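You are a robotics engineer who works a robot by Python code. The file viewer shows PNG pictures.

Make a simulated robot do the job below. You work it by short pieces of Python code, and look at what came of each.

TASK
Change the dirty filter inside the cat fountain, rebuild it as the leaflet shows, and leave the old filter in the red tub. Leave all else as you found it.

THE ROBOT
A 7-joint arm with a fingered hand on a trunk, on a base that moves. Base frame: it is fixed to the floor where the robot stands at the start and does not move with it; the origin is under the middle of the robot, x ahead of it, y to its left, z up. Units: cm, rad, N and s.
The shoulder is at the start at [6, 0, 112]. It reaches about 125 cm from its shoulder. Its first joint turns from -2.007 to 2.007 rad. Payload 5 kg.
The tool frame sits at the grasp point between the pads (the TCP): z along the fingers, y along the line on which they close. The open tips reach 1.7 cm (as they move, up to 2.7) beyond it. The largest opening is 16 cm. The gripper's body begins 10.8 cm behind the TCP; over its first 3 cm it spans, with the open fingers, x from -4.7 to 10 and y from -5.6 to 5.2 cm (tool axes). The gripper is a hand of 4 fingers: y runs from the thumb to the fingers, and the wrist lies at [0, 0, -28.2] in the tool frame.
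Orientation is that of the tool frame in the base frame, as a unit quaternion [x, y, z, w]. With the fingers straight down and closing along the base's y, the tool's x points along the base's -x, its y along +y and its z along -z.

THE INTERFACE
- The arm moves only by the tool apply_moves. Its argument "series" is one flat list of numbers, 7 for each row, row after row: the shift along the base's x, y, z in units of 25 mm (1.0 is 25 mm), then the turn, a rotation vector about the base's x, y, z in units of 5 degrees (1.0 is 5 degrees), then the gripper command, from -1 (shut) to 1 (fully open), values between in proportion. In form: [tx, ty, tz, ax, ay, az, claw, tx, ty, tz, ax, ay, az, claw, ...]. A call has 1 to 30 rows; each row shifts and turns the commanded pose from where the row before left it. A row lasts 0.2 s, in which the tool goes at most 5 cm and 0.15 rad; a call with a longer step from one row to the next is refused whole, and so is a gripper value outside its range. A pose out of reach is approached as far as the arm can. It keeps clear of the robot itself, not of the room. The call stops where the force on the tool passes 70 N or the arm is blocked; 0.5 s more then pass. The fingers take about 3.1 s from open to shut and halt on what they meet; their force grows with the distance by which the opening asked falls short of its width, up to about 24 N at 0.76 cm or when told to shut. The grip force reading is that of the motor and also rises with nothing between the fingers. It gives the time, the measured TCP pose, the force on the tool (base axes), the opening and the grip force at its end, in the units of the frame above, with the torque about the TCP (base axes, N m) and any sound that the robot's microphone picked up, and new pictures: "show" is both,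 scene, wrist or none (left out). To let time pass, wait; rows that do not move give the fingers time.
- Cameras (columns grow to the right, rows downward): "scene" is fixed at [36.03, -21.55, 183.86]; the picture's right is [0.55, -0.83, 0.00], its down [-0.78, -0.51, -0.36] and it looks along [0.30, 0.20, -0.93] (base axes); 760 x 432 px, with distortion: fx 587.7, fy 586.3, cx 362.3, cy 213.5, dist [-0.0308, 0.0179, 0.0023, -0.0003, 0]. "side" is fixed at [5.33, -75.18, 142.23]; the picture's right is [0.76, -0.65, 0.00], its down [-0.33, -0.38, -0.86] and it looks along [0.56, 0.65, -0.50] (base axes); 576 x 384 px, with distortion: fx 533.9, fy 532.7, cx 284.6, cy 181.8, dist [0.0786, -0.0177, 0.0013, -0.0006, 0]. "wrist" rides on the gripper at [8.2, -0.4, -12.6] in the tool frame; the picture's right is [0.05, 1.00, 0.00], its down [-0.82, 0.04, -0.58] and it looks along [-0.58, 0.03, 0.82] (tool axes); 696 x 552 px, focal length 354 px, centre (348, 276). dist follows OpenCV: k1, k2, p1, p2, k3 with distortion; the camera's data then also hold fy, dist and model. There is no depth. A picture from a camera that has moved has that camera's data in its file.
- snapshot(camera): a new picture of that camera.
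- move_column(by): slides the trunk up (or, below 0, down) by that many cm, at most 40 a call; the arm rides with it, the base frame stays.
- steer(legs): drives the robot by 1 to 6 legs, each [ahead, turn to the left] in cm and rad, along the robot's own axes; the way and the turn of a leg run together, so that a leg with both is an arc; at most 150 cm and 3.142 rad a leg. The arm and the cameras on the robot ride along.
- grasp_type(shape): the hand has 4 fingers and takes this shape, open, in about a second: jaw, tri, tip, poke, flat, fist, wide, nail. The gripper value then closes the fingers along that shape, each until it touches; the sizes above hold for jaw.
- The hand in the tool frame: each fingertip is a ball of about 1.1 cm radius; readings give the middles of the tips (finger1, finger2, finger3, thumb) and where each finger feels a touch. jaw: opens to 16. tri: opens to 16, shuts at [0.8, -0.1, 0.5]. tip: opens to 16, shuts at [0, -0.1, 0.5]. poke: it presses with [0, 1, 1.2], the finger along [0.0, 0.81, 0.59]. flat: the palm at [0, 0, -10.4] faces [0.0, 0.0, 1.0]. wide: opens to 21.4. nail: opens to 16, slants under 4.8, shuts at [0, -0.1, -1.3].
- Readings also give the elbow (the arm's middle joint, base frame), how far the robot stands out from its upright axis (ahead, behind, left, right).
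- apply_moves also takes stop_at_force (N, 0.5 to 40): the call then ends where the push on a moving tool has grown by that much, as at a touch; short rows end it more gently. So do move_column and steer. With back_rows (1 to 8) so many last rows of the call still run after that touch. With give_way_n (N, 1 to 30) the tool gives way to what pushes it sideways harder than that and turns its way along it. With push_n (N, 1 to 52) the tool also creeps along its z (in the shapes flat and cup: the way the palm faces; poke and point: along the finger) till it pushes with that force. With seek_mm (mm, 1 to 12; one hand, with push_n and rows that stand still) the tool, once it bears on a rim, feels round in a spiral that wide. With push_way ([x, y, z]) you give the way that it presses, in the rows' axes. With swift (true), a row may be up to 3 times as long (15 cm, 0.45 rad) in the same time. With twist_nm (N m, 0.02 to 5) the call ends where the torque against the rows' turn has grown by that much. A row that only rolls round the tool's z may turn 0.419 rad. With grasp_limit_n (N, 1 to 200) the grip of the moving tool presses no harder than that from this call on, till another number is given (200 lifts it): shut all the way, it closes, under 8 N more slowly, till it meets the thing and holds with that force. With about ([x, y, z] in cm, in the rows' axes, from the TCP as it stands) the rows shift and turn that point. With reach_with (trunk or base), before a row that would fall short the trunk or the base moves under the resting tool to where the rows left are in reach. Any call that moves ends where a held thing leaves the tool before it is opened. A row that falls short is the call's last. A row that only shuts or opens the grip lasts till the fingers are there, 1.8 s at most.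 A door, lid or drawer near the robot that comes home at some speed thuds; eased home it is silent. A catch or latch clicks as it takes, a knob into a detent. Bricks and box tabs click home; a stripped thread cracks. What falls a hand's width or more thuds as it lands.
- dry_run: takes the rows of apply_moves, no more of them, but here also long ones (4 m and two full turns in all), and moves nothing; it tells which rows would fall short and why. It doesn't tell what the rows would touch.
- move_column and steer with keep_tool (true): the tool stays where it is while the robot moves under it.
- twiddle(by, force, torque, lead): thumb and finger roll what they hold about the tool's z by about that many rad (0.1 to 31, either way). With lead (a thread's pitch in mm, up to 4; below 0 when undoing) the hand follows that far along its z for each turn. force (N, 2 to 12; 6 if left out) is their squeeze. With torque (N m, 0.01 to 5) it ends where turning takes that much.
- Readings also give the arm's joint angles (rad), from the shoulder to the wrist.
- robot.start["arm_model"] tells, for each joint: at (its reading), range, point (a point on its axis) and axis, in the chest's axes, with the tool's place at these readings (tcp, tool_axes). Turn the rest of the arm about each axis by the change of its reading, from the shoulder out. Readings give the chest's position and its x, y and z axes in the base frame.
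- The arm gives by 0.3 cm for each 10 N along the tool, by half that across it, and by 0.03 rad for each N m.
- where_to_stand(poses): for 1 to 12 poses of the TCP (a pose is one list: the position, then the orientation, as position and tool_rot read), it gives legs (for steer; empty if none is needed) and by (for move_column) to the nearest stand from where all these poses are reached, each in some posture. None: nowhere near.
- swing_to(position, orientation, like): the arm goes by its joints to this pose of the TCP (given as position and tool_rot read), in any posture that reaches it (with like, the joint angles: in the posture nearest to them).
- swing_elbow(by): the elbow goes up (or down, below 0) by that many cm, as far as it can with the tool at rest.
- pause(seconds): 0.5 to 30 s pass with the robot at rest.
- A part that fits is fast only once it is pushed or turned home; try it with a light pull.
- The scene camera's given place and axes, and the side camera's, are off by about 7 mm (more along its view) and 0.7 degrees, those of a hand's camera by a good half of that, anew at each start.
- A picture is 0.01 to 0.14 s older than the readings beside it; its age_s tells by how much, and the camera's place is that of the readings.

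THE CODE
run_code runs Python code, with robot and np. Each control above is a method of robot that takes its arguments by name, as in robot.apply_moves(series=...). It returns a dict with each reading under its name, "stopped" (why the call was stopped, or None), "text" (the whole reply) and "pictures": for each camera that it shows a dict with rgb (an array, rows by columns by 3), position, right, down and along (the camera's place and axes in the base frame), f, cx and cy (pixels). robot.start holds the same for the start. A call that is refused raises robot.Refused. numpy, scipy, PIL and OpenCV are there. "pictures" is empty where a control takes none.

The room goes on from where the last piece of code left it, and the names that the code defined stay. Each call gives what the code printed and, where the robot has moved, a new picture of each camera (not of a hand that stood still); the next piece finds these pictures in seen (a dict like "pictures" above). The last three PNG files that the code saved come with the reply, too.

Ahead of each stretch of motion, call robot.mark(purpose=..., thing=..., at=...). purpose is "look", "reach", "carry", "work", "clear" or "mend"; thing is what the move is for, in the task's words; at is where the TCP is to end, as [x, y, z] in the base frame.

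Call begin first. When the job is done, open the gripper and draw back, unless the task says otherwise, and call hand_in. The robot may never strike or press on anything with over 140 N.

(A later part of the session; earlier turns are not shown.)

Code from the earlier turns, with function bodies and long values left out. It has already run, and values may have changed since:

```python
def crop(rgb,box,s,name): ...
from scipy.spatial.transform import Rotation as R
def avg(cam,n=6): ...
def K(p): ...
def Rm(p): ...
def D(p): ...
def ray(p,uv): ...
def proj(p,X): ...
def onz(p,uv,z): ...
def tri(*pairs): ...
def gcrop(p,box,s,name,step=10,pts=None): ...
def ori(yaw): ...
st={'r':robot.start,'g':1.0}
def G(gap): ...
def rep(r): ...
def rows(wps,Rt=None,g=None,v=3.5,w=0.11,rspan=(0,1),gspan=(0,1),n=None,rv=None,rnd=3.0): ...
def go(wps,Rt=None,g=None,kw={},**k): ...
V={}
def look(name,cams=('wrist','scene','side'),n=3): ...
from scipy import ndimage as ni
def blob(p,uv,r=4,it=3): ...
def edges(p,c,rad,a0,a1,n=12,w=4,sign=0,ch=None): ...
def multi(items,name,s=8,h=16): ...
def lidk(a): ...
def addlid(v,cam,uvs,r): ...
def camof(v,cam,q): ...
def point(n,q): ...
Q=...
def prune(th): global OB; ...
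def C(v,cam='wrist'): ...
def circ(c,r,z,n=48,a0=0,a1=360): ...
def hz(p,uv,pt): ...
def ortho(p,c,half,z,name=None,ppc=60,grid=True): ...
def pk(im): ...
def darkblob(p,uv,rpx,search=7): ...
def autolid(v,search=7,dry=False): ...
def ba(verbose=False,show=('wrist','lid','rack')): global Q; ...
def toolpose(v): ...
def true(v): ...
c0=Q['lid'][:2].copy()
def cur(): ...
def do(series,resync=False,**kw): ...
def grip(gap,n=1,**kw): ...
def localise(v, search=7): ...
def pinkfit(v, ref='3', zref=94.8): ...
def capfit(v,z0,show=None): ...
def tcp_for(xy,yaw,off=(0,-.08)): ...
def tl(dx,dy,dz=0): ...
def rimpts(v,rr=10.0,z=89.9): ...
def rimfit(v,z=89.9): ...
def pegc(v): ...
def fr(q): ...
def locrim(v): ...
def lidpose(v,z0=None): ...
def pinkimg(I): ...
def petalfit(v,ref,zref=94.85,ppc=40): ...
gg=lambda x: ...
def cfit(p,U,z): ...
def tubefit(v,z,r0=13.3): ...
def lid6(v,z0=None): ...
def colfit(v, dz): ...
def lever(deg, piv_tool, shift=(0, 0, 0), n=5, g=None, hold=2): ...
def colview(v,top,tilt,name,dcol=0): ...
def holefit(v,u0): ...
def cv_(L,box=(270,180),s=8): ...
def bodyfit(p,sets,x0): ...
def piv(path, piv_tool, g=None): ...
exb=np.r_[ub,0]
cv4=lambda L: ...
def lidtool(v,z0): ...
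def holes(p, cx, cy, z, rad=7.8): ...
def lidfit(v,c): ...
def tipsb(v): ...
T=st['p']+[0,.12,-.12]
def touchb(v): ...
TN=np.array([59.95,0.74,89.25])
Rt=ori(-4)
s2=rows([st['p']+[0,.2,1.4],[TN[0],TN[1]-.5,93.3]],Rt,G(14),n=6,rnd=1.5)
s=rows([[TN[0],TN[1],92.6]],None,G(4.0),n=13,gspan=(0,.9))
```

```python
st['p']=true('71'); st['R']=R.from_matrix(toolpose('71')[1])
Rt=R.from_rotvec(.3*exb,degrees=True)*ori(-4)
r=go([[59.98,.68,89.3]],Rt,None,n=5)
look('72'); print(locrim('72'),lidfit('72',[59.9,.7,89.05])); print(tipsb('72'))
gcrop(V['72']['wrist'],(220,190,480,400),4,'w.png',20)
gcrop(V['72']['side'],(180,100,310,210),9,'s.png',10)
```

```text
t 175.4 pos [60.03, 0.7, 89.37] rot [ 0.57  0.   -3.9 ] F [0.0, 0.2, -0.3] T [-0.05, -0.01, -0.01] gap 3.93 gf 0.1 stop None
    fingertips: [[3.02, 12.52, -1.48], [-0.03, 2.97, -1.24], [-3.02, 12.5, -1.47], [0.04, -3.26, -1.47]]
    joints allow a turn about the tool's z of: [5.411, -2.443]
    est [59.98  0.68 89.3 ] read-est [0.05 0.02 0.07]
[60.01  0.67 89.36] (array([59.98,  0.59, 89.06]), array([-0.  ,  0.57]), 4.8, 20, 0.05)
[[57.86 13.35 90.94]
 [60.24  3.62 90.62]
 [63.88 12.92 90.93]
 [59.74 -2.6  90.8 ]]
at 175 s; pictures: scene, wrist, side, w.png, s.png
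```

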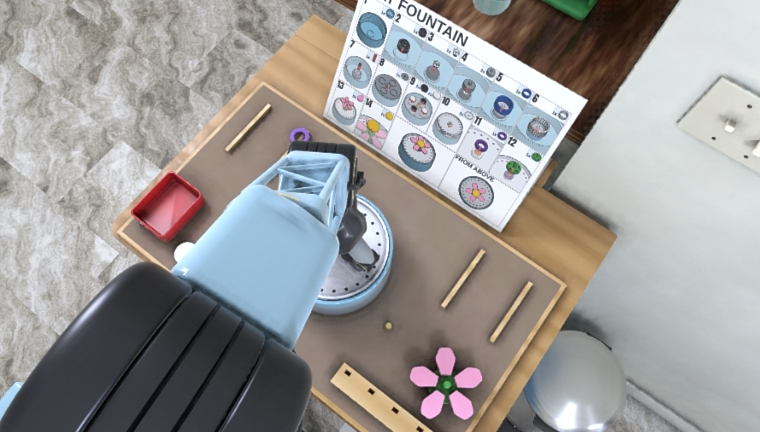

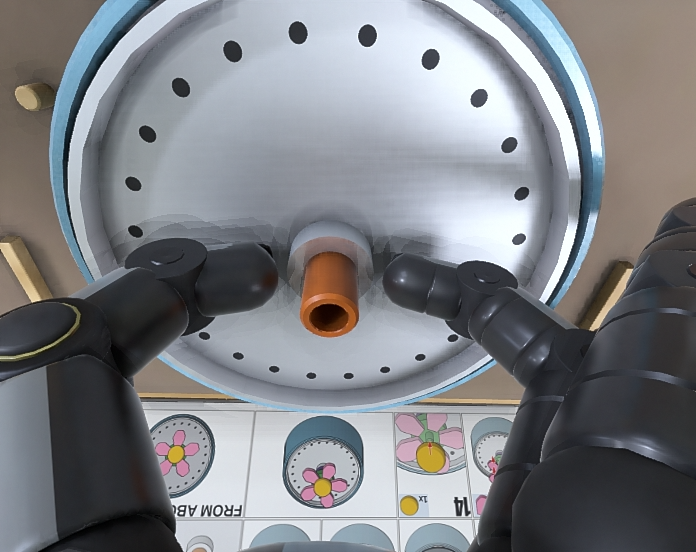

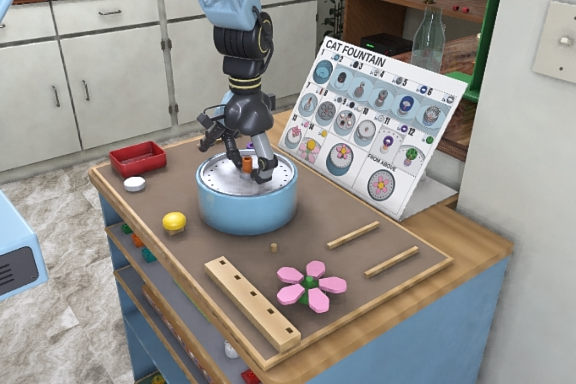

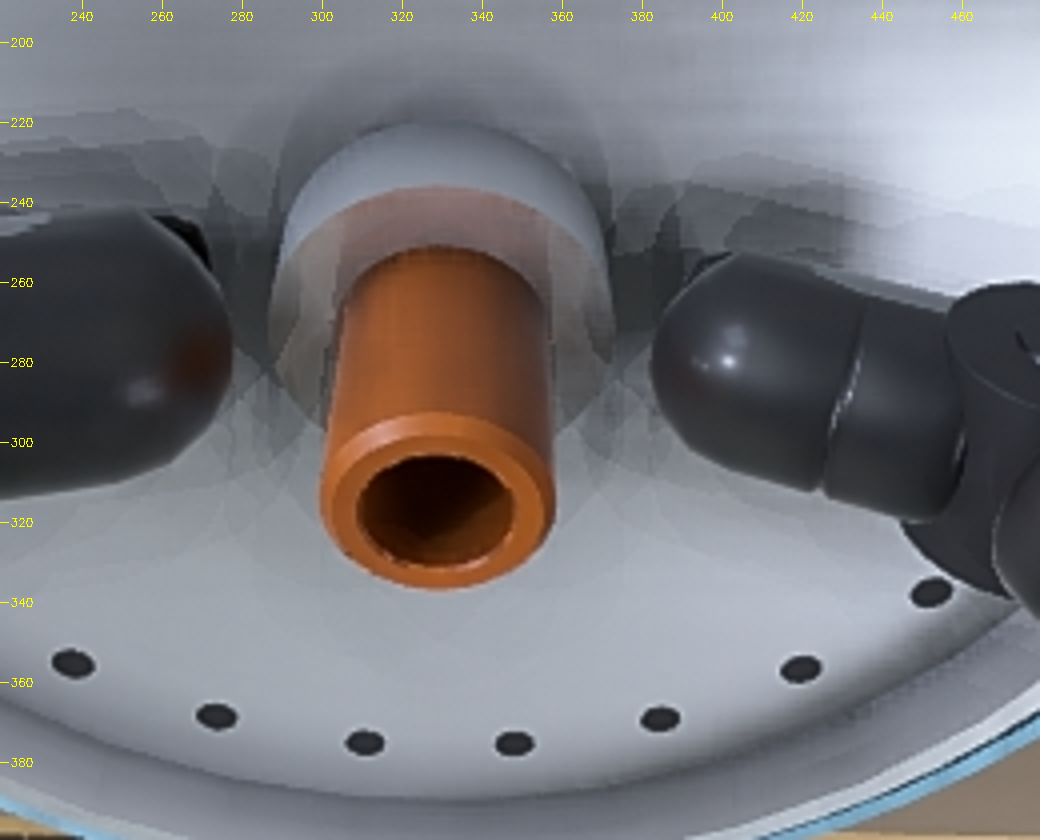

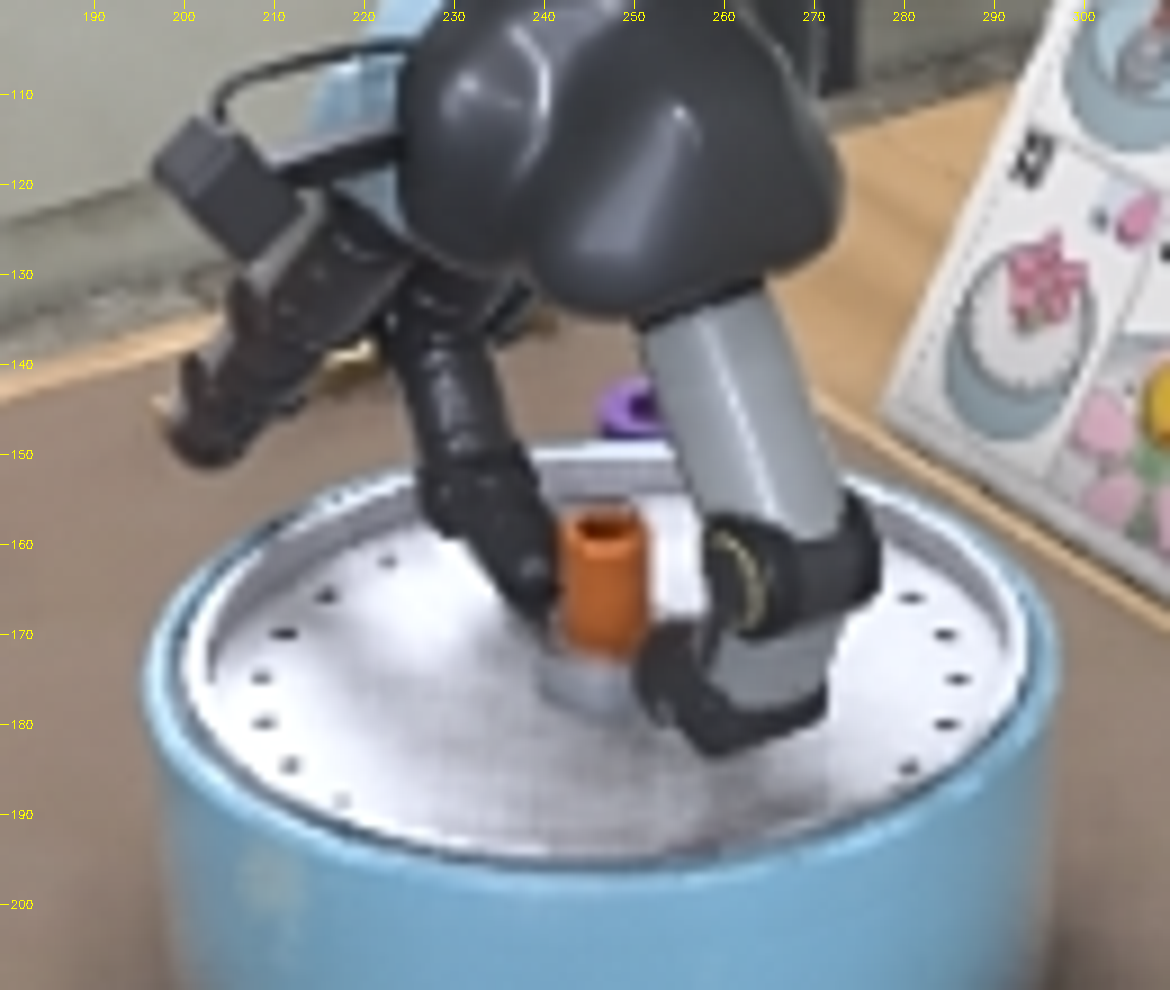

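```python
st['p']=true('72'); st['R']=R.from_matrix(toolpose('72')[1])
robot.mark(purpose='carry',thing='steel lid',at=[68.9,-25.0,83.0])
g=st['g']; u=1/2.5
s=[-.02*u,0,-.28*u,0,0,0,g,
   0,0,-.12*u,0,0,-.3,-1,
   0,0,0,0,0,0,-1,
   0,0,0,0,0,0,-1,
   -.03*u,.04*u,.7*u,0,0,0,-1,
   -.03*u,.04*u,1.15*u,0,0,0,-1,
   0,0,.9*u,0,0,0,-1,
   0,0,0,0,0,0,-1,0,0,0,0,0,0,-1,0,0,0,0,0,0,-1]
r=do(s)
look('73',n=1); print(locrim('73')); print(tipsb('73'),touchb('73'))
try: print(lidfit('73',[59.9,.7,91.4]))
except Exception as e: print(e)
gcrop(V['73']['side'],(180,90,310,210),9,'s.png',10)
```

```text
t 177.8 pos [59.77, 0.89, 91.72] rot [ 0.46 -0.11 -5.5 ] F [0.8, 0.0, -1.4] T [-0.03, 0.0, 0.01] gap 2.62 gf 23.7 stop None
    mean force: [0.03, 0.16, -1.34]
    fingertips: [[3.0, 9.94, 0.15], [0.03, 2.31, -1.22], [-3.03, 10.0, 0.25], [0.08, -2.78, -1.48]]
    touch: [[2.81, 8.73, -1.03], [-0.21, 1.5, -1.04], [-2.82, 8.65, -1.04], [0.22, -1.84, -1.43]]
    joints allow a turn about the tool's z of: [5.411, -2.618]
    est [59.93  0.75 91.71] read-est [-0.16  0.14  0.01]
few rim points 1
[59.74  0.83 91.68]
[[57.71 11.01 91.59]
 [59.93  3.12 92.91]
 [63.72 10.49 91.5 ]
 [59.39 -1.94 93.14]] [array([57.78,  9.78, 92.76]), array([60.09,  2.29, 92.73]), array([63.38,  9.16, 92.78]), array([59.34, -0.99, 93.1 ])]
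(array([59.76,  0.69, 91.86]), array([-0.92,  0.72]), 0.7, 20, 0.06)
at 178 s; pictures: scene, wrist, side, s.png
```

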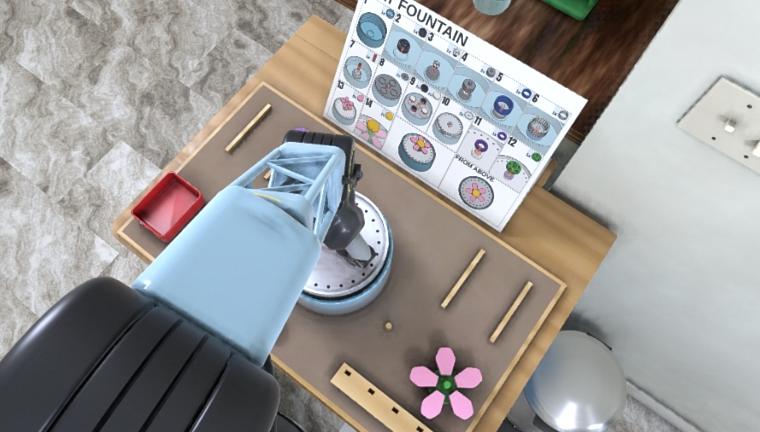

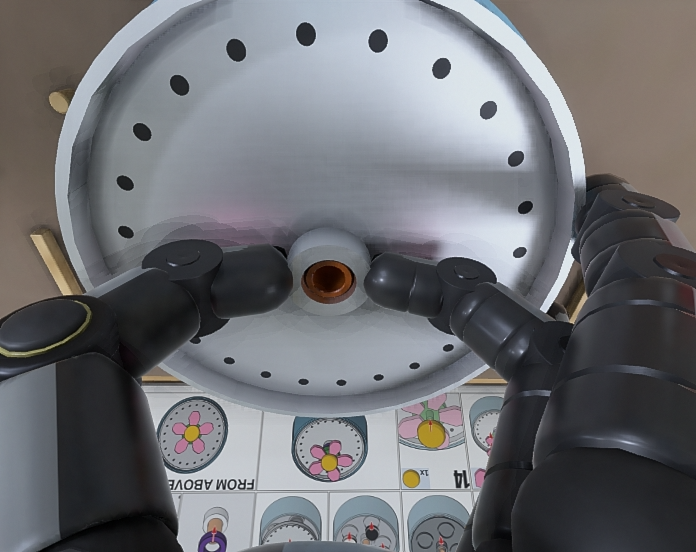

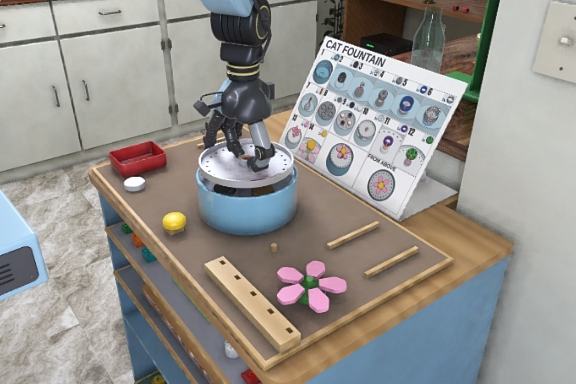

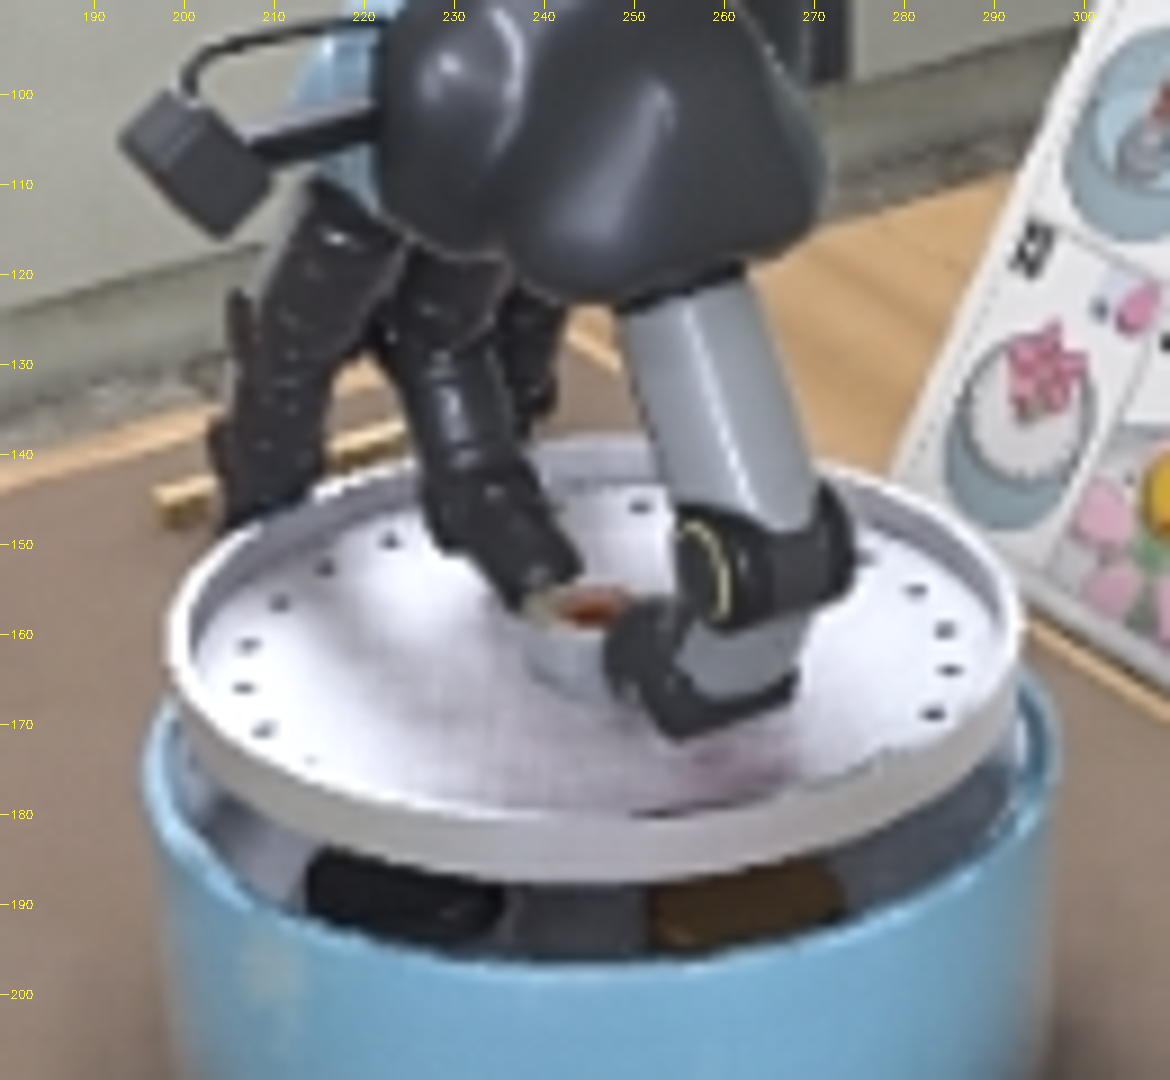

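```python
st['p']=true('73'); st['R']=R.from_matrix(toolpose('73')[1])
Rt=R.from_rotvec(3.6*exb,degrees=True)*ori(-5.5)
T=np.array([68.9,-25.3,83.4])
r=go([st['p']+[0.05,0,4.2],[T[0],T[1],95.5],T],Rt,None,v=3.0,rspan=(.3,.9),rnd=2.2 )
look('74'); Q['v74']=np.zeros(6); print(tipsb('74'),touchb('74'))
print(lidfit('74',[68.9,-25.4,83.6]))
gcrop(V['74']['scene'],(260,170,410,325),7,'sc.png',10)
gcrop(V['74']['side'],(280,170,470,300),6,'s.png',10)
```

```text
t 181.9 pos [69.05, -25.36, 83.42] rot [ 3.21  0.   -5.62] F [0.0, 0.0, -1.5] T [-0.02, 0.02, 0.0] gap 2.57 gf 23.6 stop None
    fingertips: [[3.0, 9.94, 0.15], [-0.05, 2.15, -1.22], [-2.99, 9.91, 0.31], [0.08, -2.78, -1.48]]
    touch: [[2.82, 8.63, -0.97], [-0.19, 1.49, -1.19], [-2.84, 8.67, -0.9], [0.17, -1.82, -1.41]]
    joints allow a turn about the tool's z of: [5.585, -1.92]
    est [ 68.9 -25.3  83.4] read-est [ 0.15 -0.06  0.02]
[[ 67.   -15.11  83.87]
 [ 69.27 -23.22  84.78]
 [ 72.96 -15.71  83.69]
 [ 68.66 -28.12  84.75]] [array([ 67.05, -16.49,  84.91]), array([ 69.35, -23.89,  84.71]), array([ 72.69, -17.  ,  84.83]), array([ 68.66, -27.16,  84.74])]
(array([ 69.03, -25.47,  83.61]), array([1.85, 0.73]), 0.3, 21, 0.05)
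at 182 s; pictures: scene, wrist, side, sc.png, s.png
```

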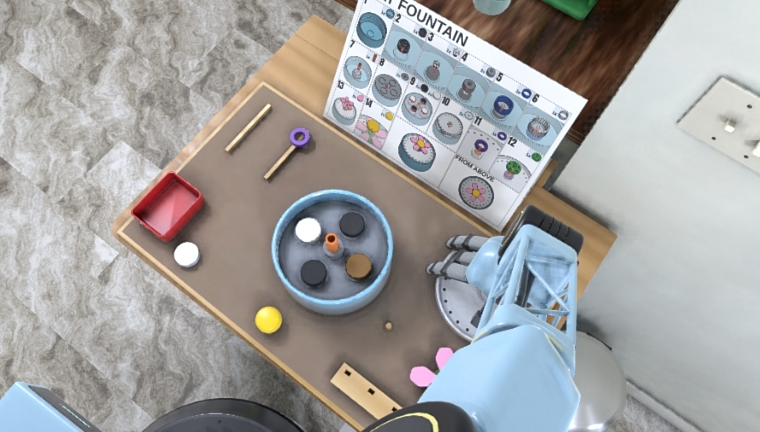

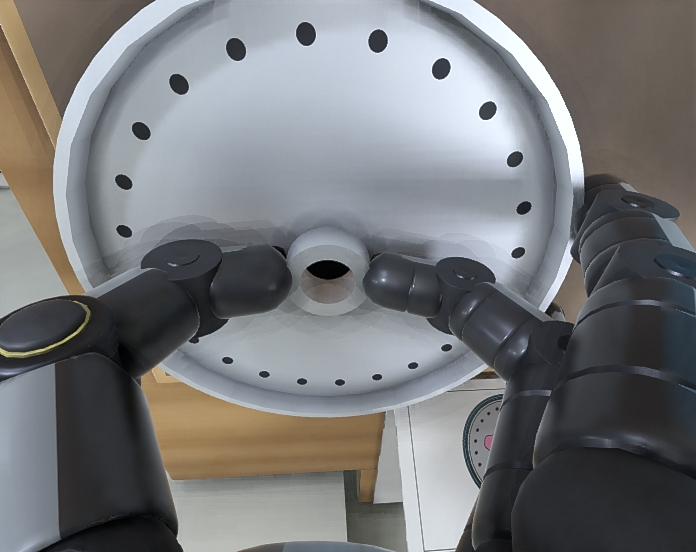

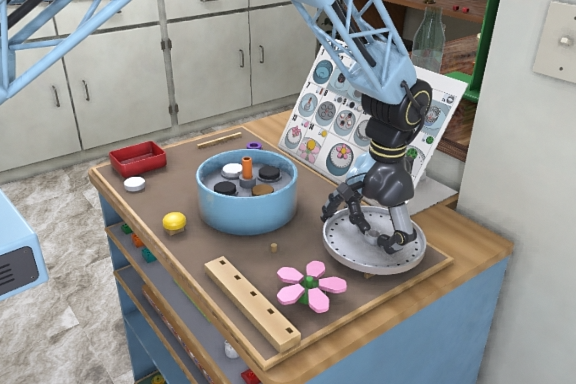

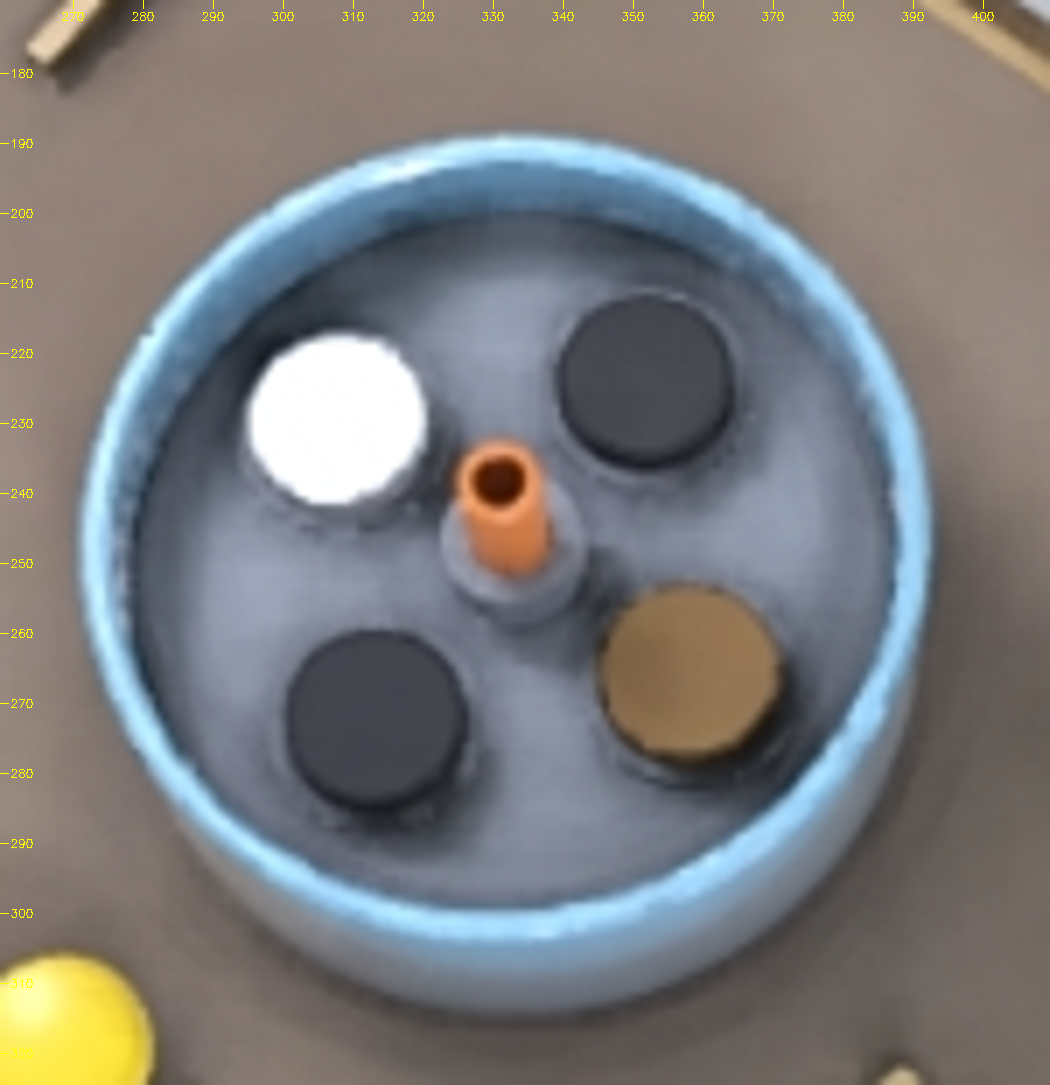

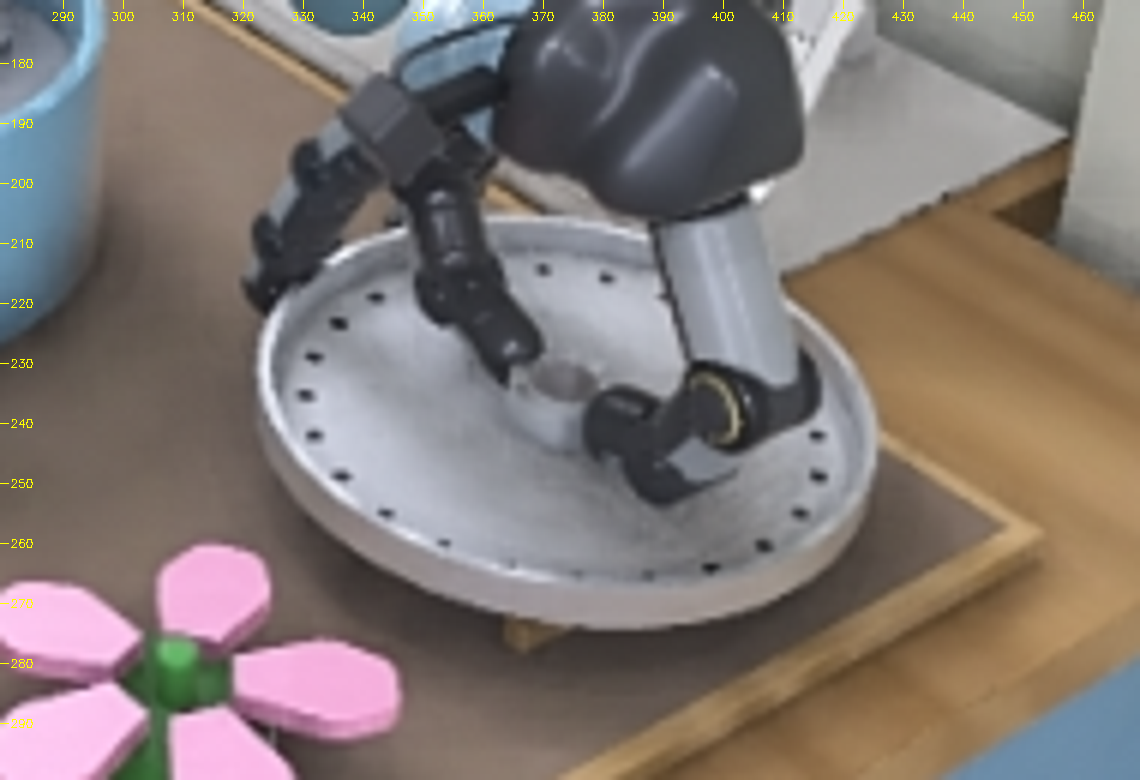

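```python
st['p']=true('74'); st['R']=R.from_matrix(toolpose('74')[1])
r=do(rows([st['p']+[0,0,-1.12]],None,None,n=5)+[0,0,0,0,0,0,-1]*3)
look('75'); Q['v75']=np.zeros(6); print(tipsb('75'),touchb('75')); print(lidfit('75',[68.9,-25.4,82.6]))
```

```text
t 183.6 pos [69.08, -25.28, 82.34] rot [ 3.56  0.23 -5.62] F [0.5, 0.5, 0.2] T [-0.07, 0.0, 0.01] gap 2.61 gf 24.0 stop None
    mean force: [-0.03, 0.26, 0.03]
    fingertips: [[2.97, 9.83, 0.3], [-0.05, 2.15, -1.22], [-2.99, 9.91, 0.31], [0.08, -2.78, -1.48]]
    touch: [[2.81, 8.6, -0.83], [-0.09, 1.56, -1.21], [-2.81, 8.72, -0.9], [0.27, -1.82, -1.34]]
    joints allow a turn about the tool's z of: [5.585, -1.92]
    est [ 69.01 -25.28  82.32] read-est [0.07 0.   0.02]
[[ 67.05 -15.2   82.65]
 [ 69.3  -23.22  83.68]
 [ 72.99 -15.71  82.61]
 [ 68.68 -28.12  83.64]] [array([ 67.09, -16.51,  83.7 ]), array([ 69.28, -23.81,  83.63]), array([ 72.69, -16.95,  83.75]), array([ 68.58, -27.14,  83.56])]
(array([ 69.07, -25.48,  82.52]), array([ 1.14, -0.1 ]), 0.1, 20, 0.05)
at 184 s; pictures: scene, wrist, side
```

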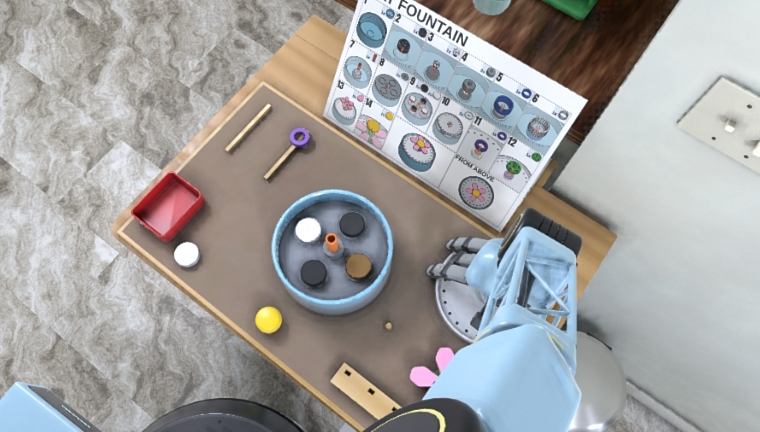

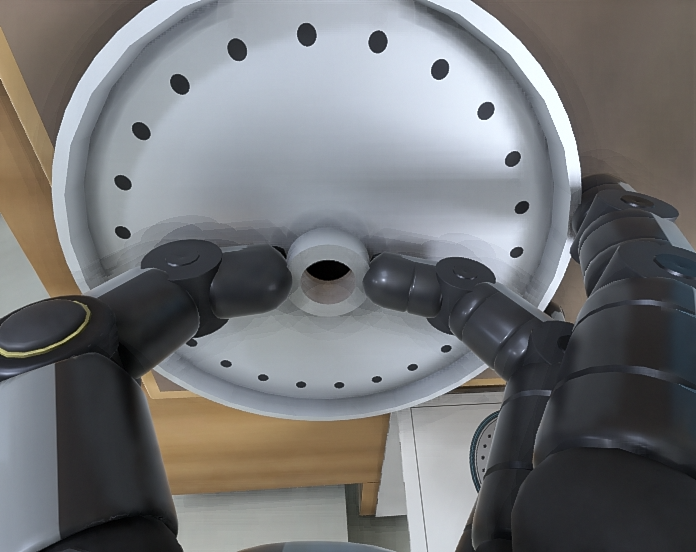

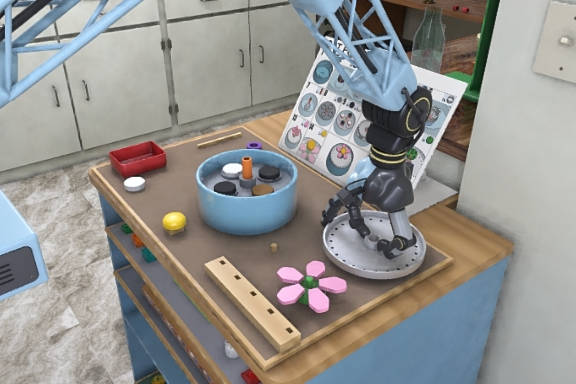

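```python
gcrop(V['75']['side'],(190,140,305,215),10,'s.png',10)
gcrop(V['75']['side'],(100,130,180,200),12,'s2.png',10)
gcrop(V['75']['scene'],(120,160,220,280),9,'sc.png',10)
```

```text
at 184 s; pictures: s.png, s2.png, sc.png
```

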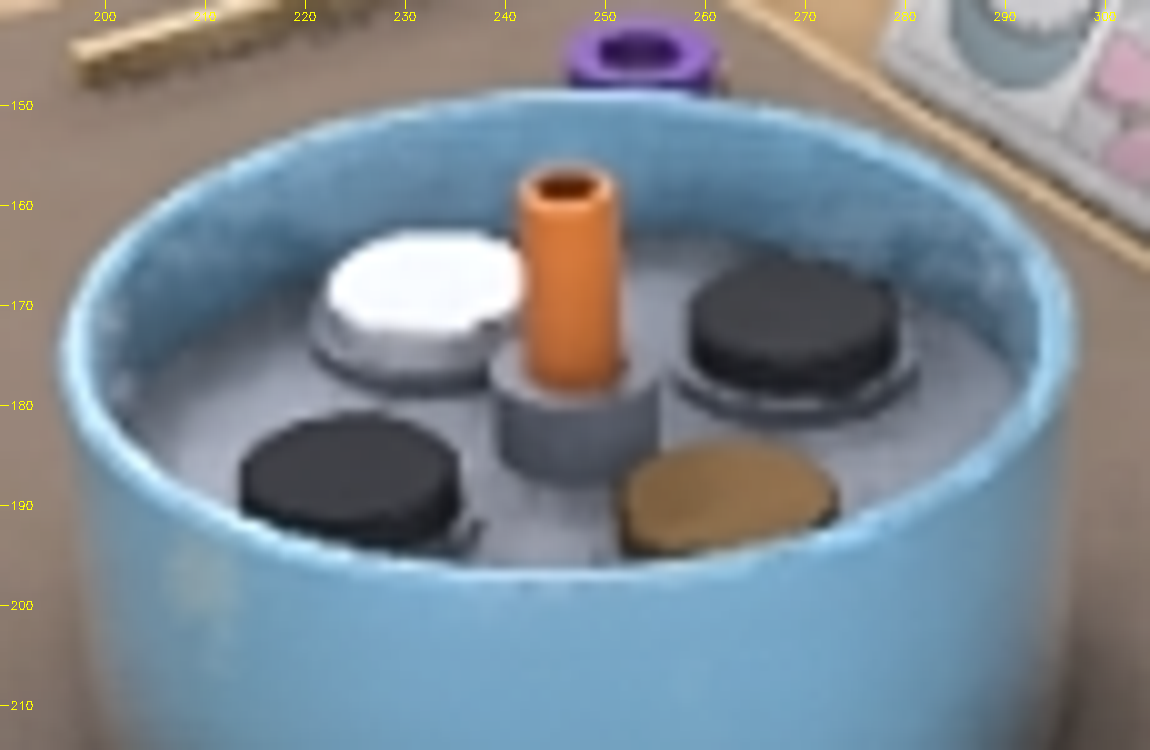

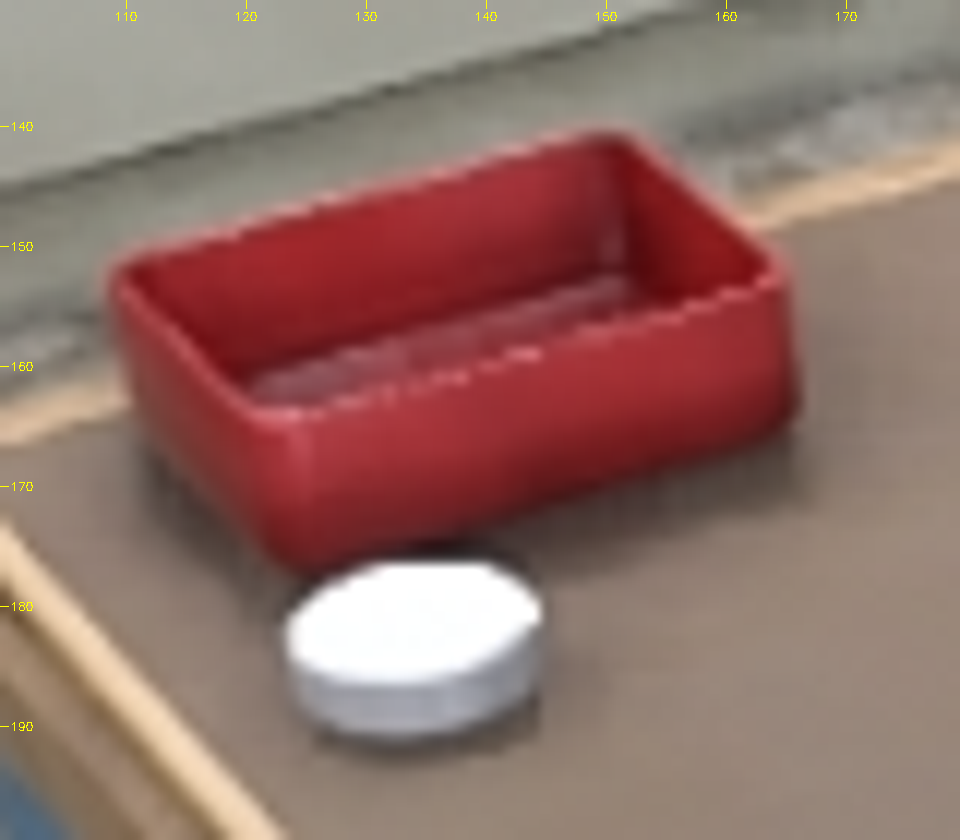

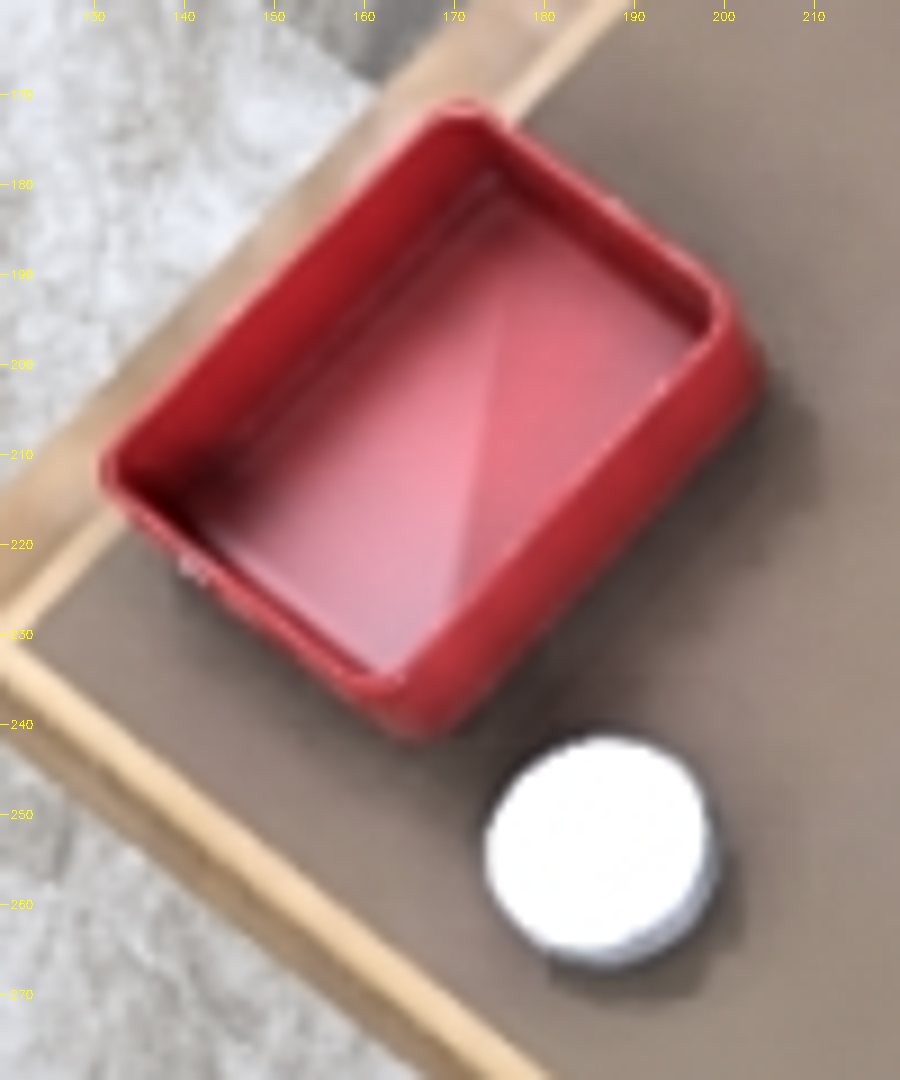

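```python
sc=C('75','scene'); sd=C('75','side')
a=lambda L:cv_(L,(260,170),7); b=lambda L:cv_(L,(190,140),10)
for nm,u,v in (('white',(337,419),(428,281)),('blackB',(646,377),(793,307)),('blackF',(375,714),(349,470)),('brown',(689,670),(726,494)),('tube',(499,481),(567,186))):
    print(nm,tri((sc,a([u])[0]),(sd,b([v])[0])))
a2=lambda L:cv_(L,(120,160),9); b2=lambda L:cv_(L,(100,130),12)
print('new',tri((sc,a2([(597,843)])[0]),(sd,b2([(413,621)])[0])))
for u,v in (((468,103),(612,130)),((728,300),(788,275)),((380,692),(275,420)),((100,470),(108,280))): print('tub',tri((sc,a2([u])[0]),(sd,b2([v])[0])))
for nm,u in (('brown',(689,670)),('white',(337,419))):
    U=edges(sc,a([u])[0],12.6,0,345,24,w=2.5); print(nm,cfit(sc,U,88.2))
U=edges(sc,a2([(597,843)])[0],12.4,120,330,16,w=2.5); print('new',cfit(sc,U,82.55))
# heights along verticals in the side picture
def zon(p,uv,xy):
    O,d=ray(p,uv); t=((np.array(xy)-O[:2])@d[:2])/(d[:2]@d[:2]); return (O+t*d)[2]
dv=(c0[:2]-sd['position'][:2]); dv/=np.linalg.norm(dv)
print('boss top/bottom',zon(sd,b([(575,405)])[0],c0[:2]-1.68*dv),zon(sd,b([(577,487)])[0],c0[:2]-1.68*dv))
```

```text
white (array([60.2 ,  6.04, 88.33]), [0.03, 0.03])
blackB (array([65.28,  0.25, 88.38]), [0.02, 0.02])
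blackF (array([54.6 ,  0.98, 88.21]), [0.0, 0.0])
brown (array([59.56, -4.74, 88.4 ]), [0.0, 0.0])
tube (array([59.9 ,  0.68, 92.89]), [0.02, 0.02])
new (array([45.97, 23.53, 82.45]), [0.03, 0.03])
tub (array([56.69, 35.11, 84.73]), [0.14, 0.14])
tub (array([56.31, 27.8 , 84.47]), [0.01, 0.01])
tub (array([45.86, 28.13, 84.75]), [0.0, 0.0])
tub (array([46.41, 36.36, 84.2 ]), [0.07, 0.07])
brown [59.62 -4.59  2.18]
white [60.28  6.08  2.18]
new [45.96 23.45  2.2 ]
boss top/bottom 88.81506325531413 86.89368339335006
at 184 s; pictures: none, as the robot has not moved
```

```python
def wtool(v,uv,x):
    p=C(v); O,d=ray(p,uv); P=true(v); Rm_=R.from_rotvec(Q['v'+v][3:]).as_matrix()@toolpose(v)[1]
    O=Rm_.T@(O-P); d=Rm_.T@d; return np.round(O+d*(x-O[0])/d[0],2)
gcrop(V['71']['wrist'],(0,200,696,552),1.9,'w.png',40)
gcrop(V['71']['side'],(190,100,290,190),12,'s.png',10)
for nm,uv,x in (('thumb DIP cap',(168,257),1.55),('thumb PIP cap',(30,335),1.9),('finger DIP cap',(483,272),1.25)):
    print(nm,[wtool('71',uv,x+e) for e in (-.3,0,.3)])
```

```text
thumb DIP cap [array([ 1.25, -5.54, -2.13]), array([ 1.55, -5.29, -2.58]), array([ 1.85, -5.05, -3.03])]
thumb PIP cap [array([ 1.6 , -7.04, -6.23]), array([ 1.9 , -6.71, -6.51]), array([ 2.2 , -6.38, -6.79])]
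finger DIP cap [array([ 0.95,  5.5 , -1.78]), array([ 1.25,  5.27, -2.23]), array([ 1.55,  5.04, -2.67])]
at 184 s; pictures: w.png, s.png
```

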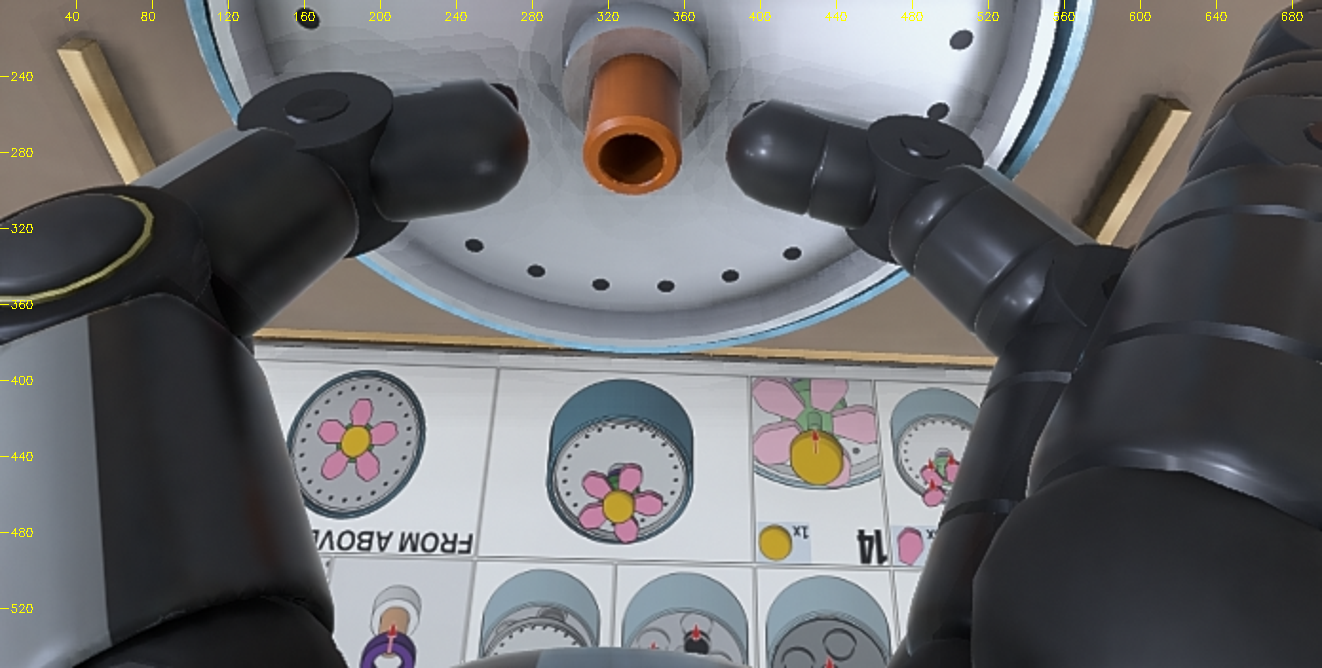

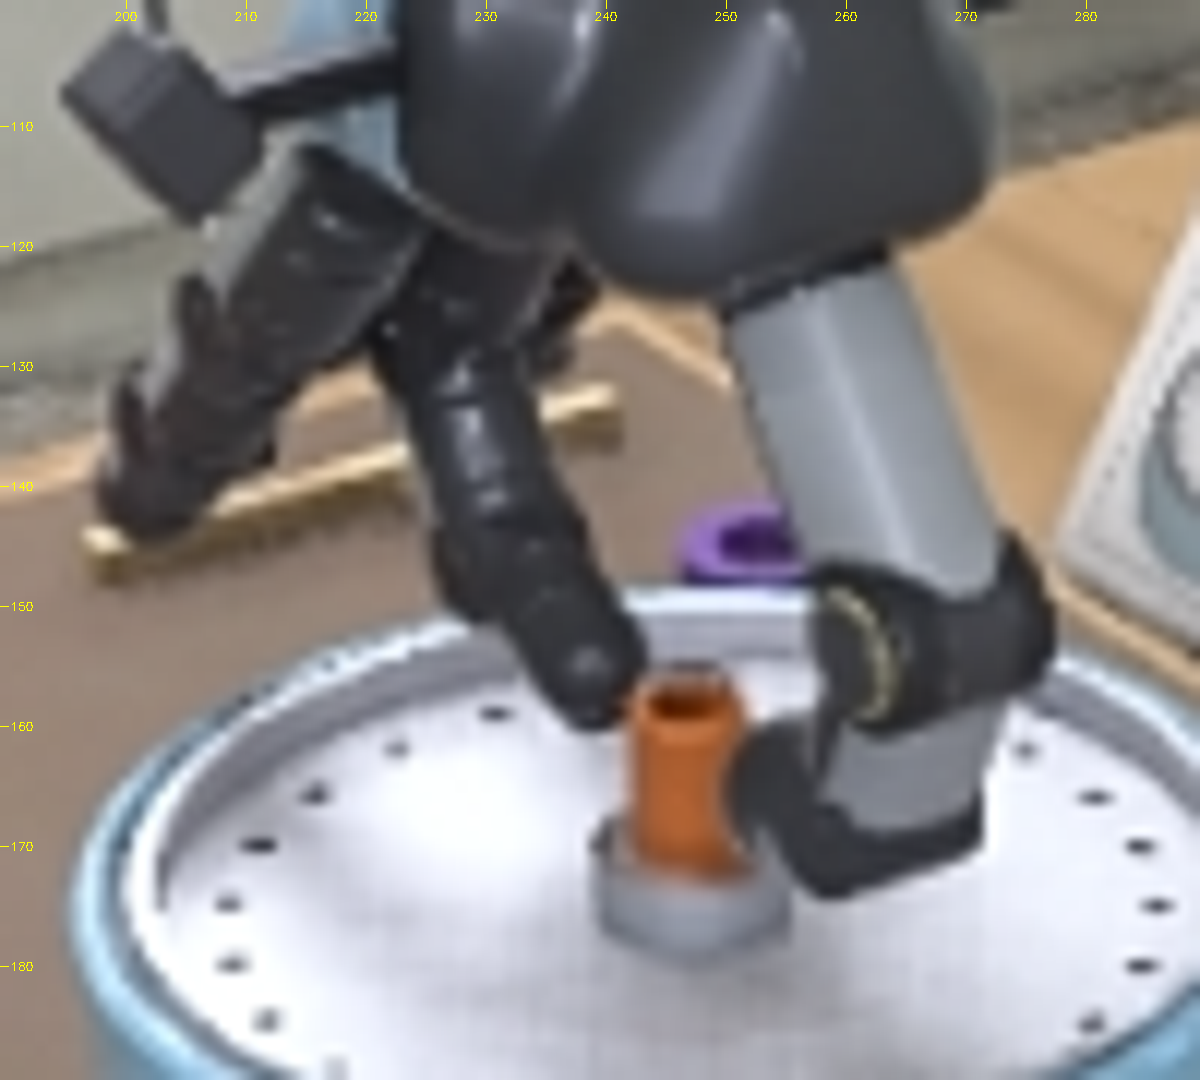

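```python
gcrop(V['75']['scene'],(105,190,225,310),8,'sc.png',10)
p=sc
def line_edge(p,A,B,n=8,w=3,sign=0):
    g=p['rgb'].astype(float); A=np.array(A,float);B=np.array(B,float); t=(B-A)/np.linalg.norm(B-A); d=np.array([-t[1],t[0]]); out=[]
    for u in np.linspace(0,1,n):
        c=A+(B-A)*u; s=np.arange(-w,w,.1); q=c+s[:,None]*d
        v=np.stack([ni.map_coordinates(g[...,k],[q[:,1],q[:,0]],order=1) for k in range(3)],1); v=ni.gaussian_filter1d(v,5,axis=0,order=1)
        m=np.linalg.norm(v,axis=1) if sign==0 else sign*v.sum(1); out.append(q[np.argmax(m)])
    return np.array(out)
U=line_edge(p,(130,238),(185,283),6,3,1); print([np.round(onz(p,u,82.0)[:2],2) for u in U])
U=line_edge(p,(128,240),(183,285),6,4,-1); print([np.round(onz(p,u,82.0)[:2],2) for u in U])
for u in a2([(450,735),(600,575),(750,405)]): print('tub foot',onz(p,u,81.3)[:2])
for u in a2([(420,665),(560,505),(700,350)]): print('tub rim',onz(p,u,84.6)[:2])
```

```text
[array([42.68, 34.22]), array([42.44, 31.36]), array([42.28, 28.54]), array([42.05, 25.76]), array([41.87, 23.01]), array([41.65, 20.3 ])]
[array([42.  , 34.27]), array([41.77, 31.41]), array([41.55, 28.6 ]), array([41.36, 25.82]), array([41.12, 23.08]), array([40.89, 20.37])]
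tub foot [46.25 28.04]
tub foot [50.64 27.68]
tub foot [55.31 27.46]
tub rim [46.75 27.91]
tub rim [50.92 27.75]
tub rim [55.1  27.52]
at 184 s; pictures: sc.png
```

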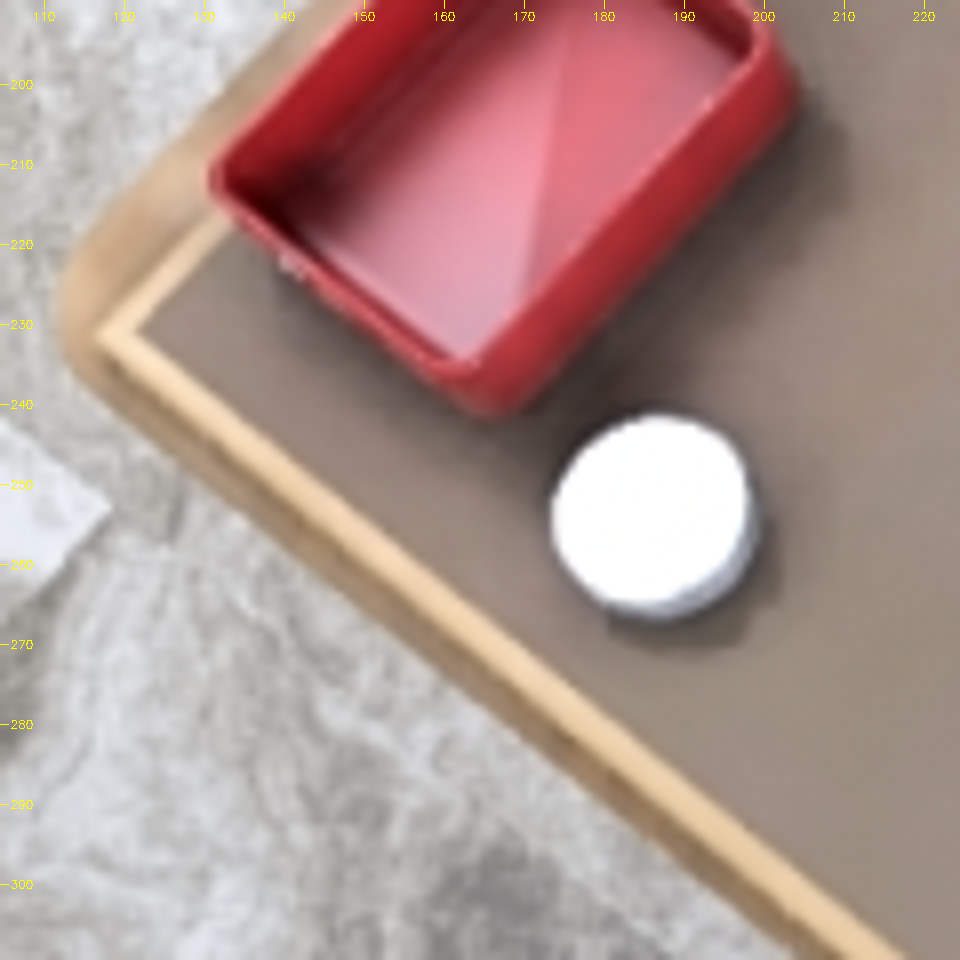

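```python
st['p']=true('75'); st['R']=R.from_matrix(toolpose('75')[1])
LIDPARK=dict(p=st['p'].copy(),R=st['R'],c=np.array([69.07,-25.48,82.42]))
robot.mark(purpose='clear',thing='steel lid',at=[69.05,-25.3,87])
r=do([0,0,0,0,0,0,G(4.2)])
Rt=ori(-90); T=np.r_[tcp_for([59.92,.70],-90),93.4]
robot.mark(purpose='reach',thing='orange tube',at=[float(T[0]),float(T[1]),92.2])
r=go([st['p']+[0,0,13],[T[0],T[1],97.5],T],Rt,G(2.7),v=3.0,w=.13,rspan=(.22,.92),gspan=(.4,.7),rnd=5)
look('76'); print(locrim('76'),tubefit('76',92.8))
```

```text
t 185.4 pos [69.11, -25.24, 82.36] rot [ 3.44  0.34 -5.62] F [0.2, 1.4, 3.1] T [-0.16, 0.01, -0.01] gap 4.6 gf 0.1 stop None
    mean force: [0.0, 0.47, 2.49]
    fingertips: [[2.99, 12.55, -1.45], [0.02, 3.2, -1.29], [-3.02, 12.41, -1.45], [-0.03, -3.71, -1.37]]
    touch: [-, -, -, [-0.05, -3.92, -0.19]]
    joints allow a turn about the tool's z of: [5.585, -1.92]
    est [ 69.03 -25.27  82.33] read-est [0.08 0.03 0.03]
t 190.2 pos [59.94, 0.63, 93.39] rot [  0.13   0.   -89.92] F [0.3, -1.0, 0.1] T [0.0, -0.01, -0.03] gap 2.63 gf 0.1 stop None
    fingertips: [[2.91, 12.42, -1.39], [0.05, 2.42, -1.11], [-3.0, 12.47, -1.45], [-0.02, -2.58, -1.4]]
    joints allow a turn about the tool's z of: [4.014, -4.014]
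    est [60.   0.7 93.4] read-est [-0.06 -0.07 -0.01]
[59.96  0.49 93.38] (array([59.97,  1.3 , 93.75]), array([59.95,  0.69,  0.65]))
at 190 s; pictures: scene, wrist, side
```

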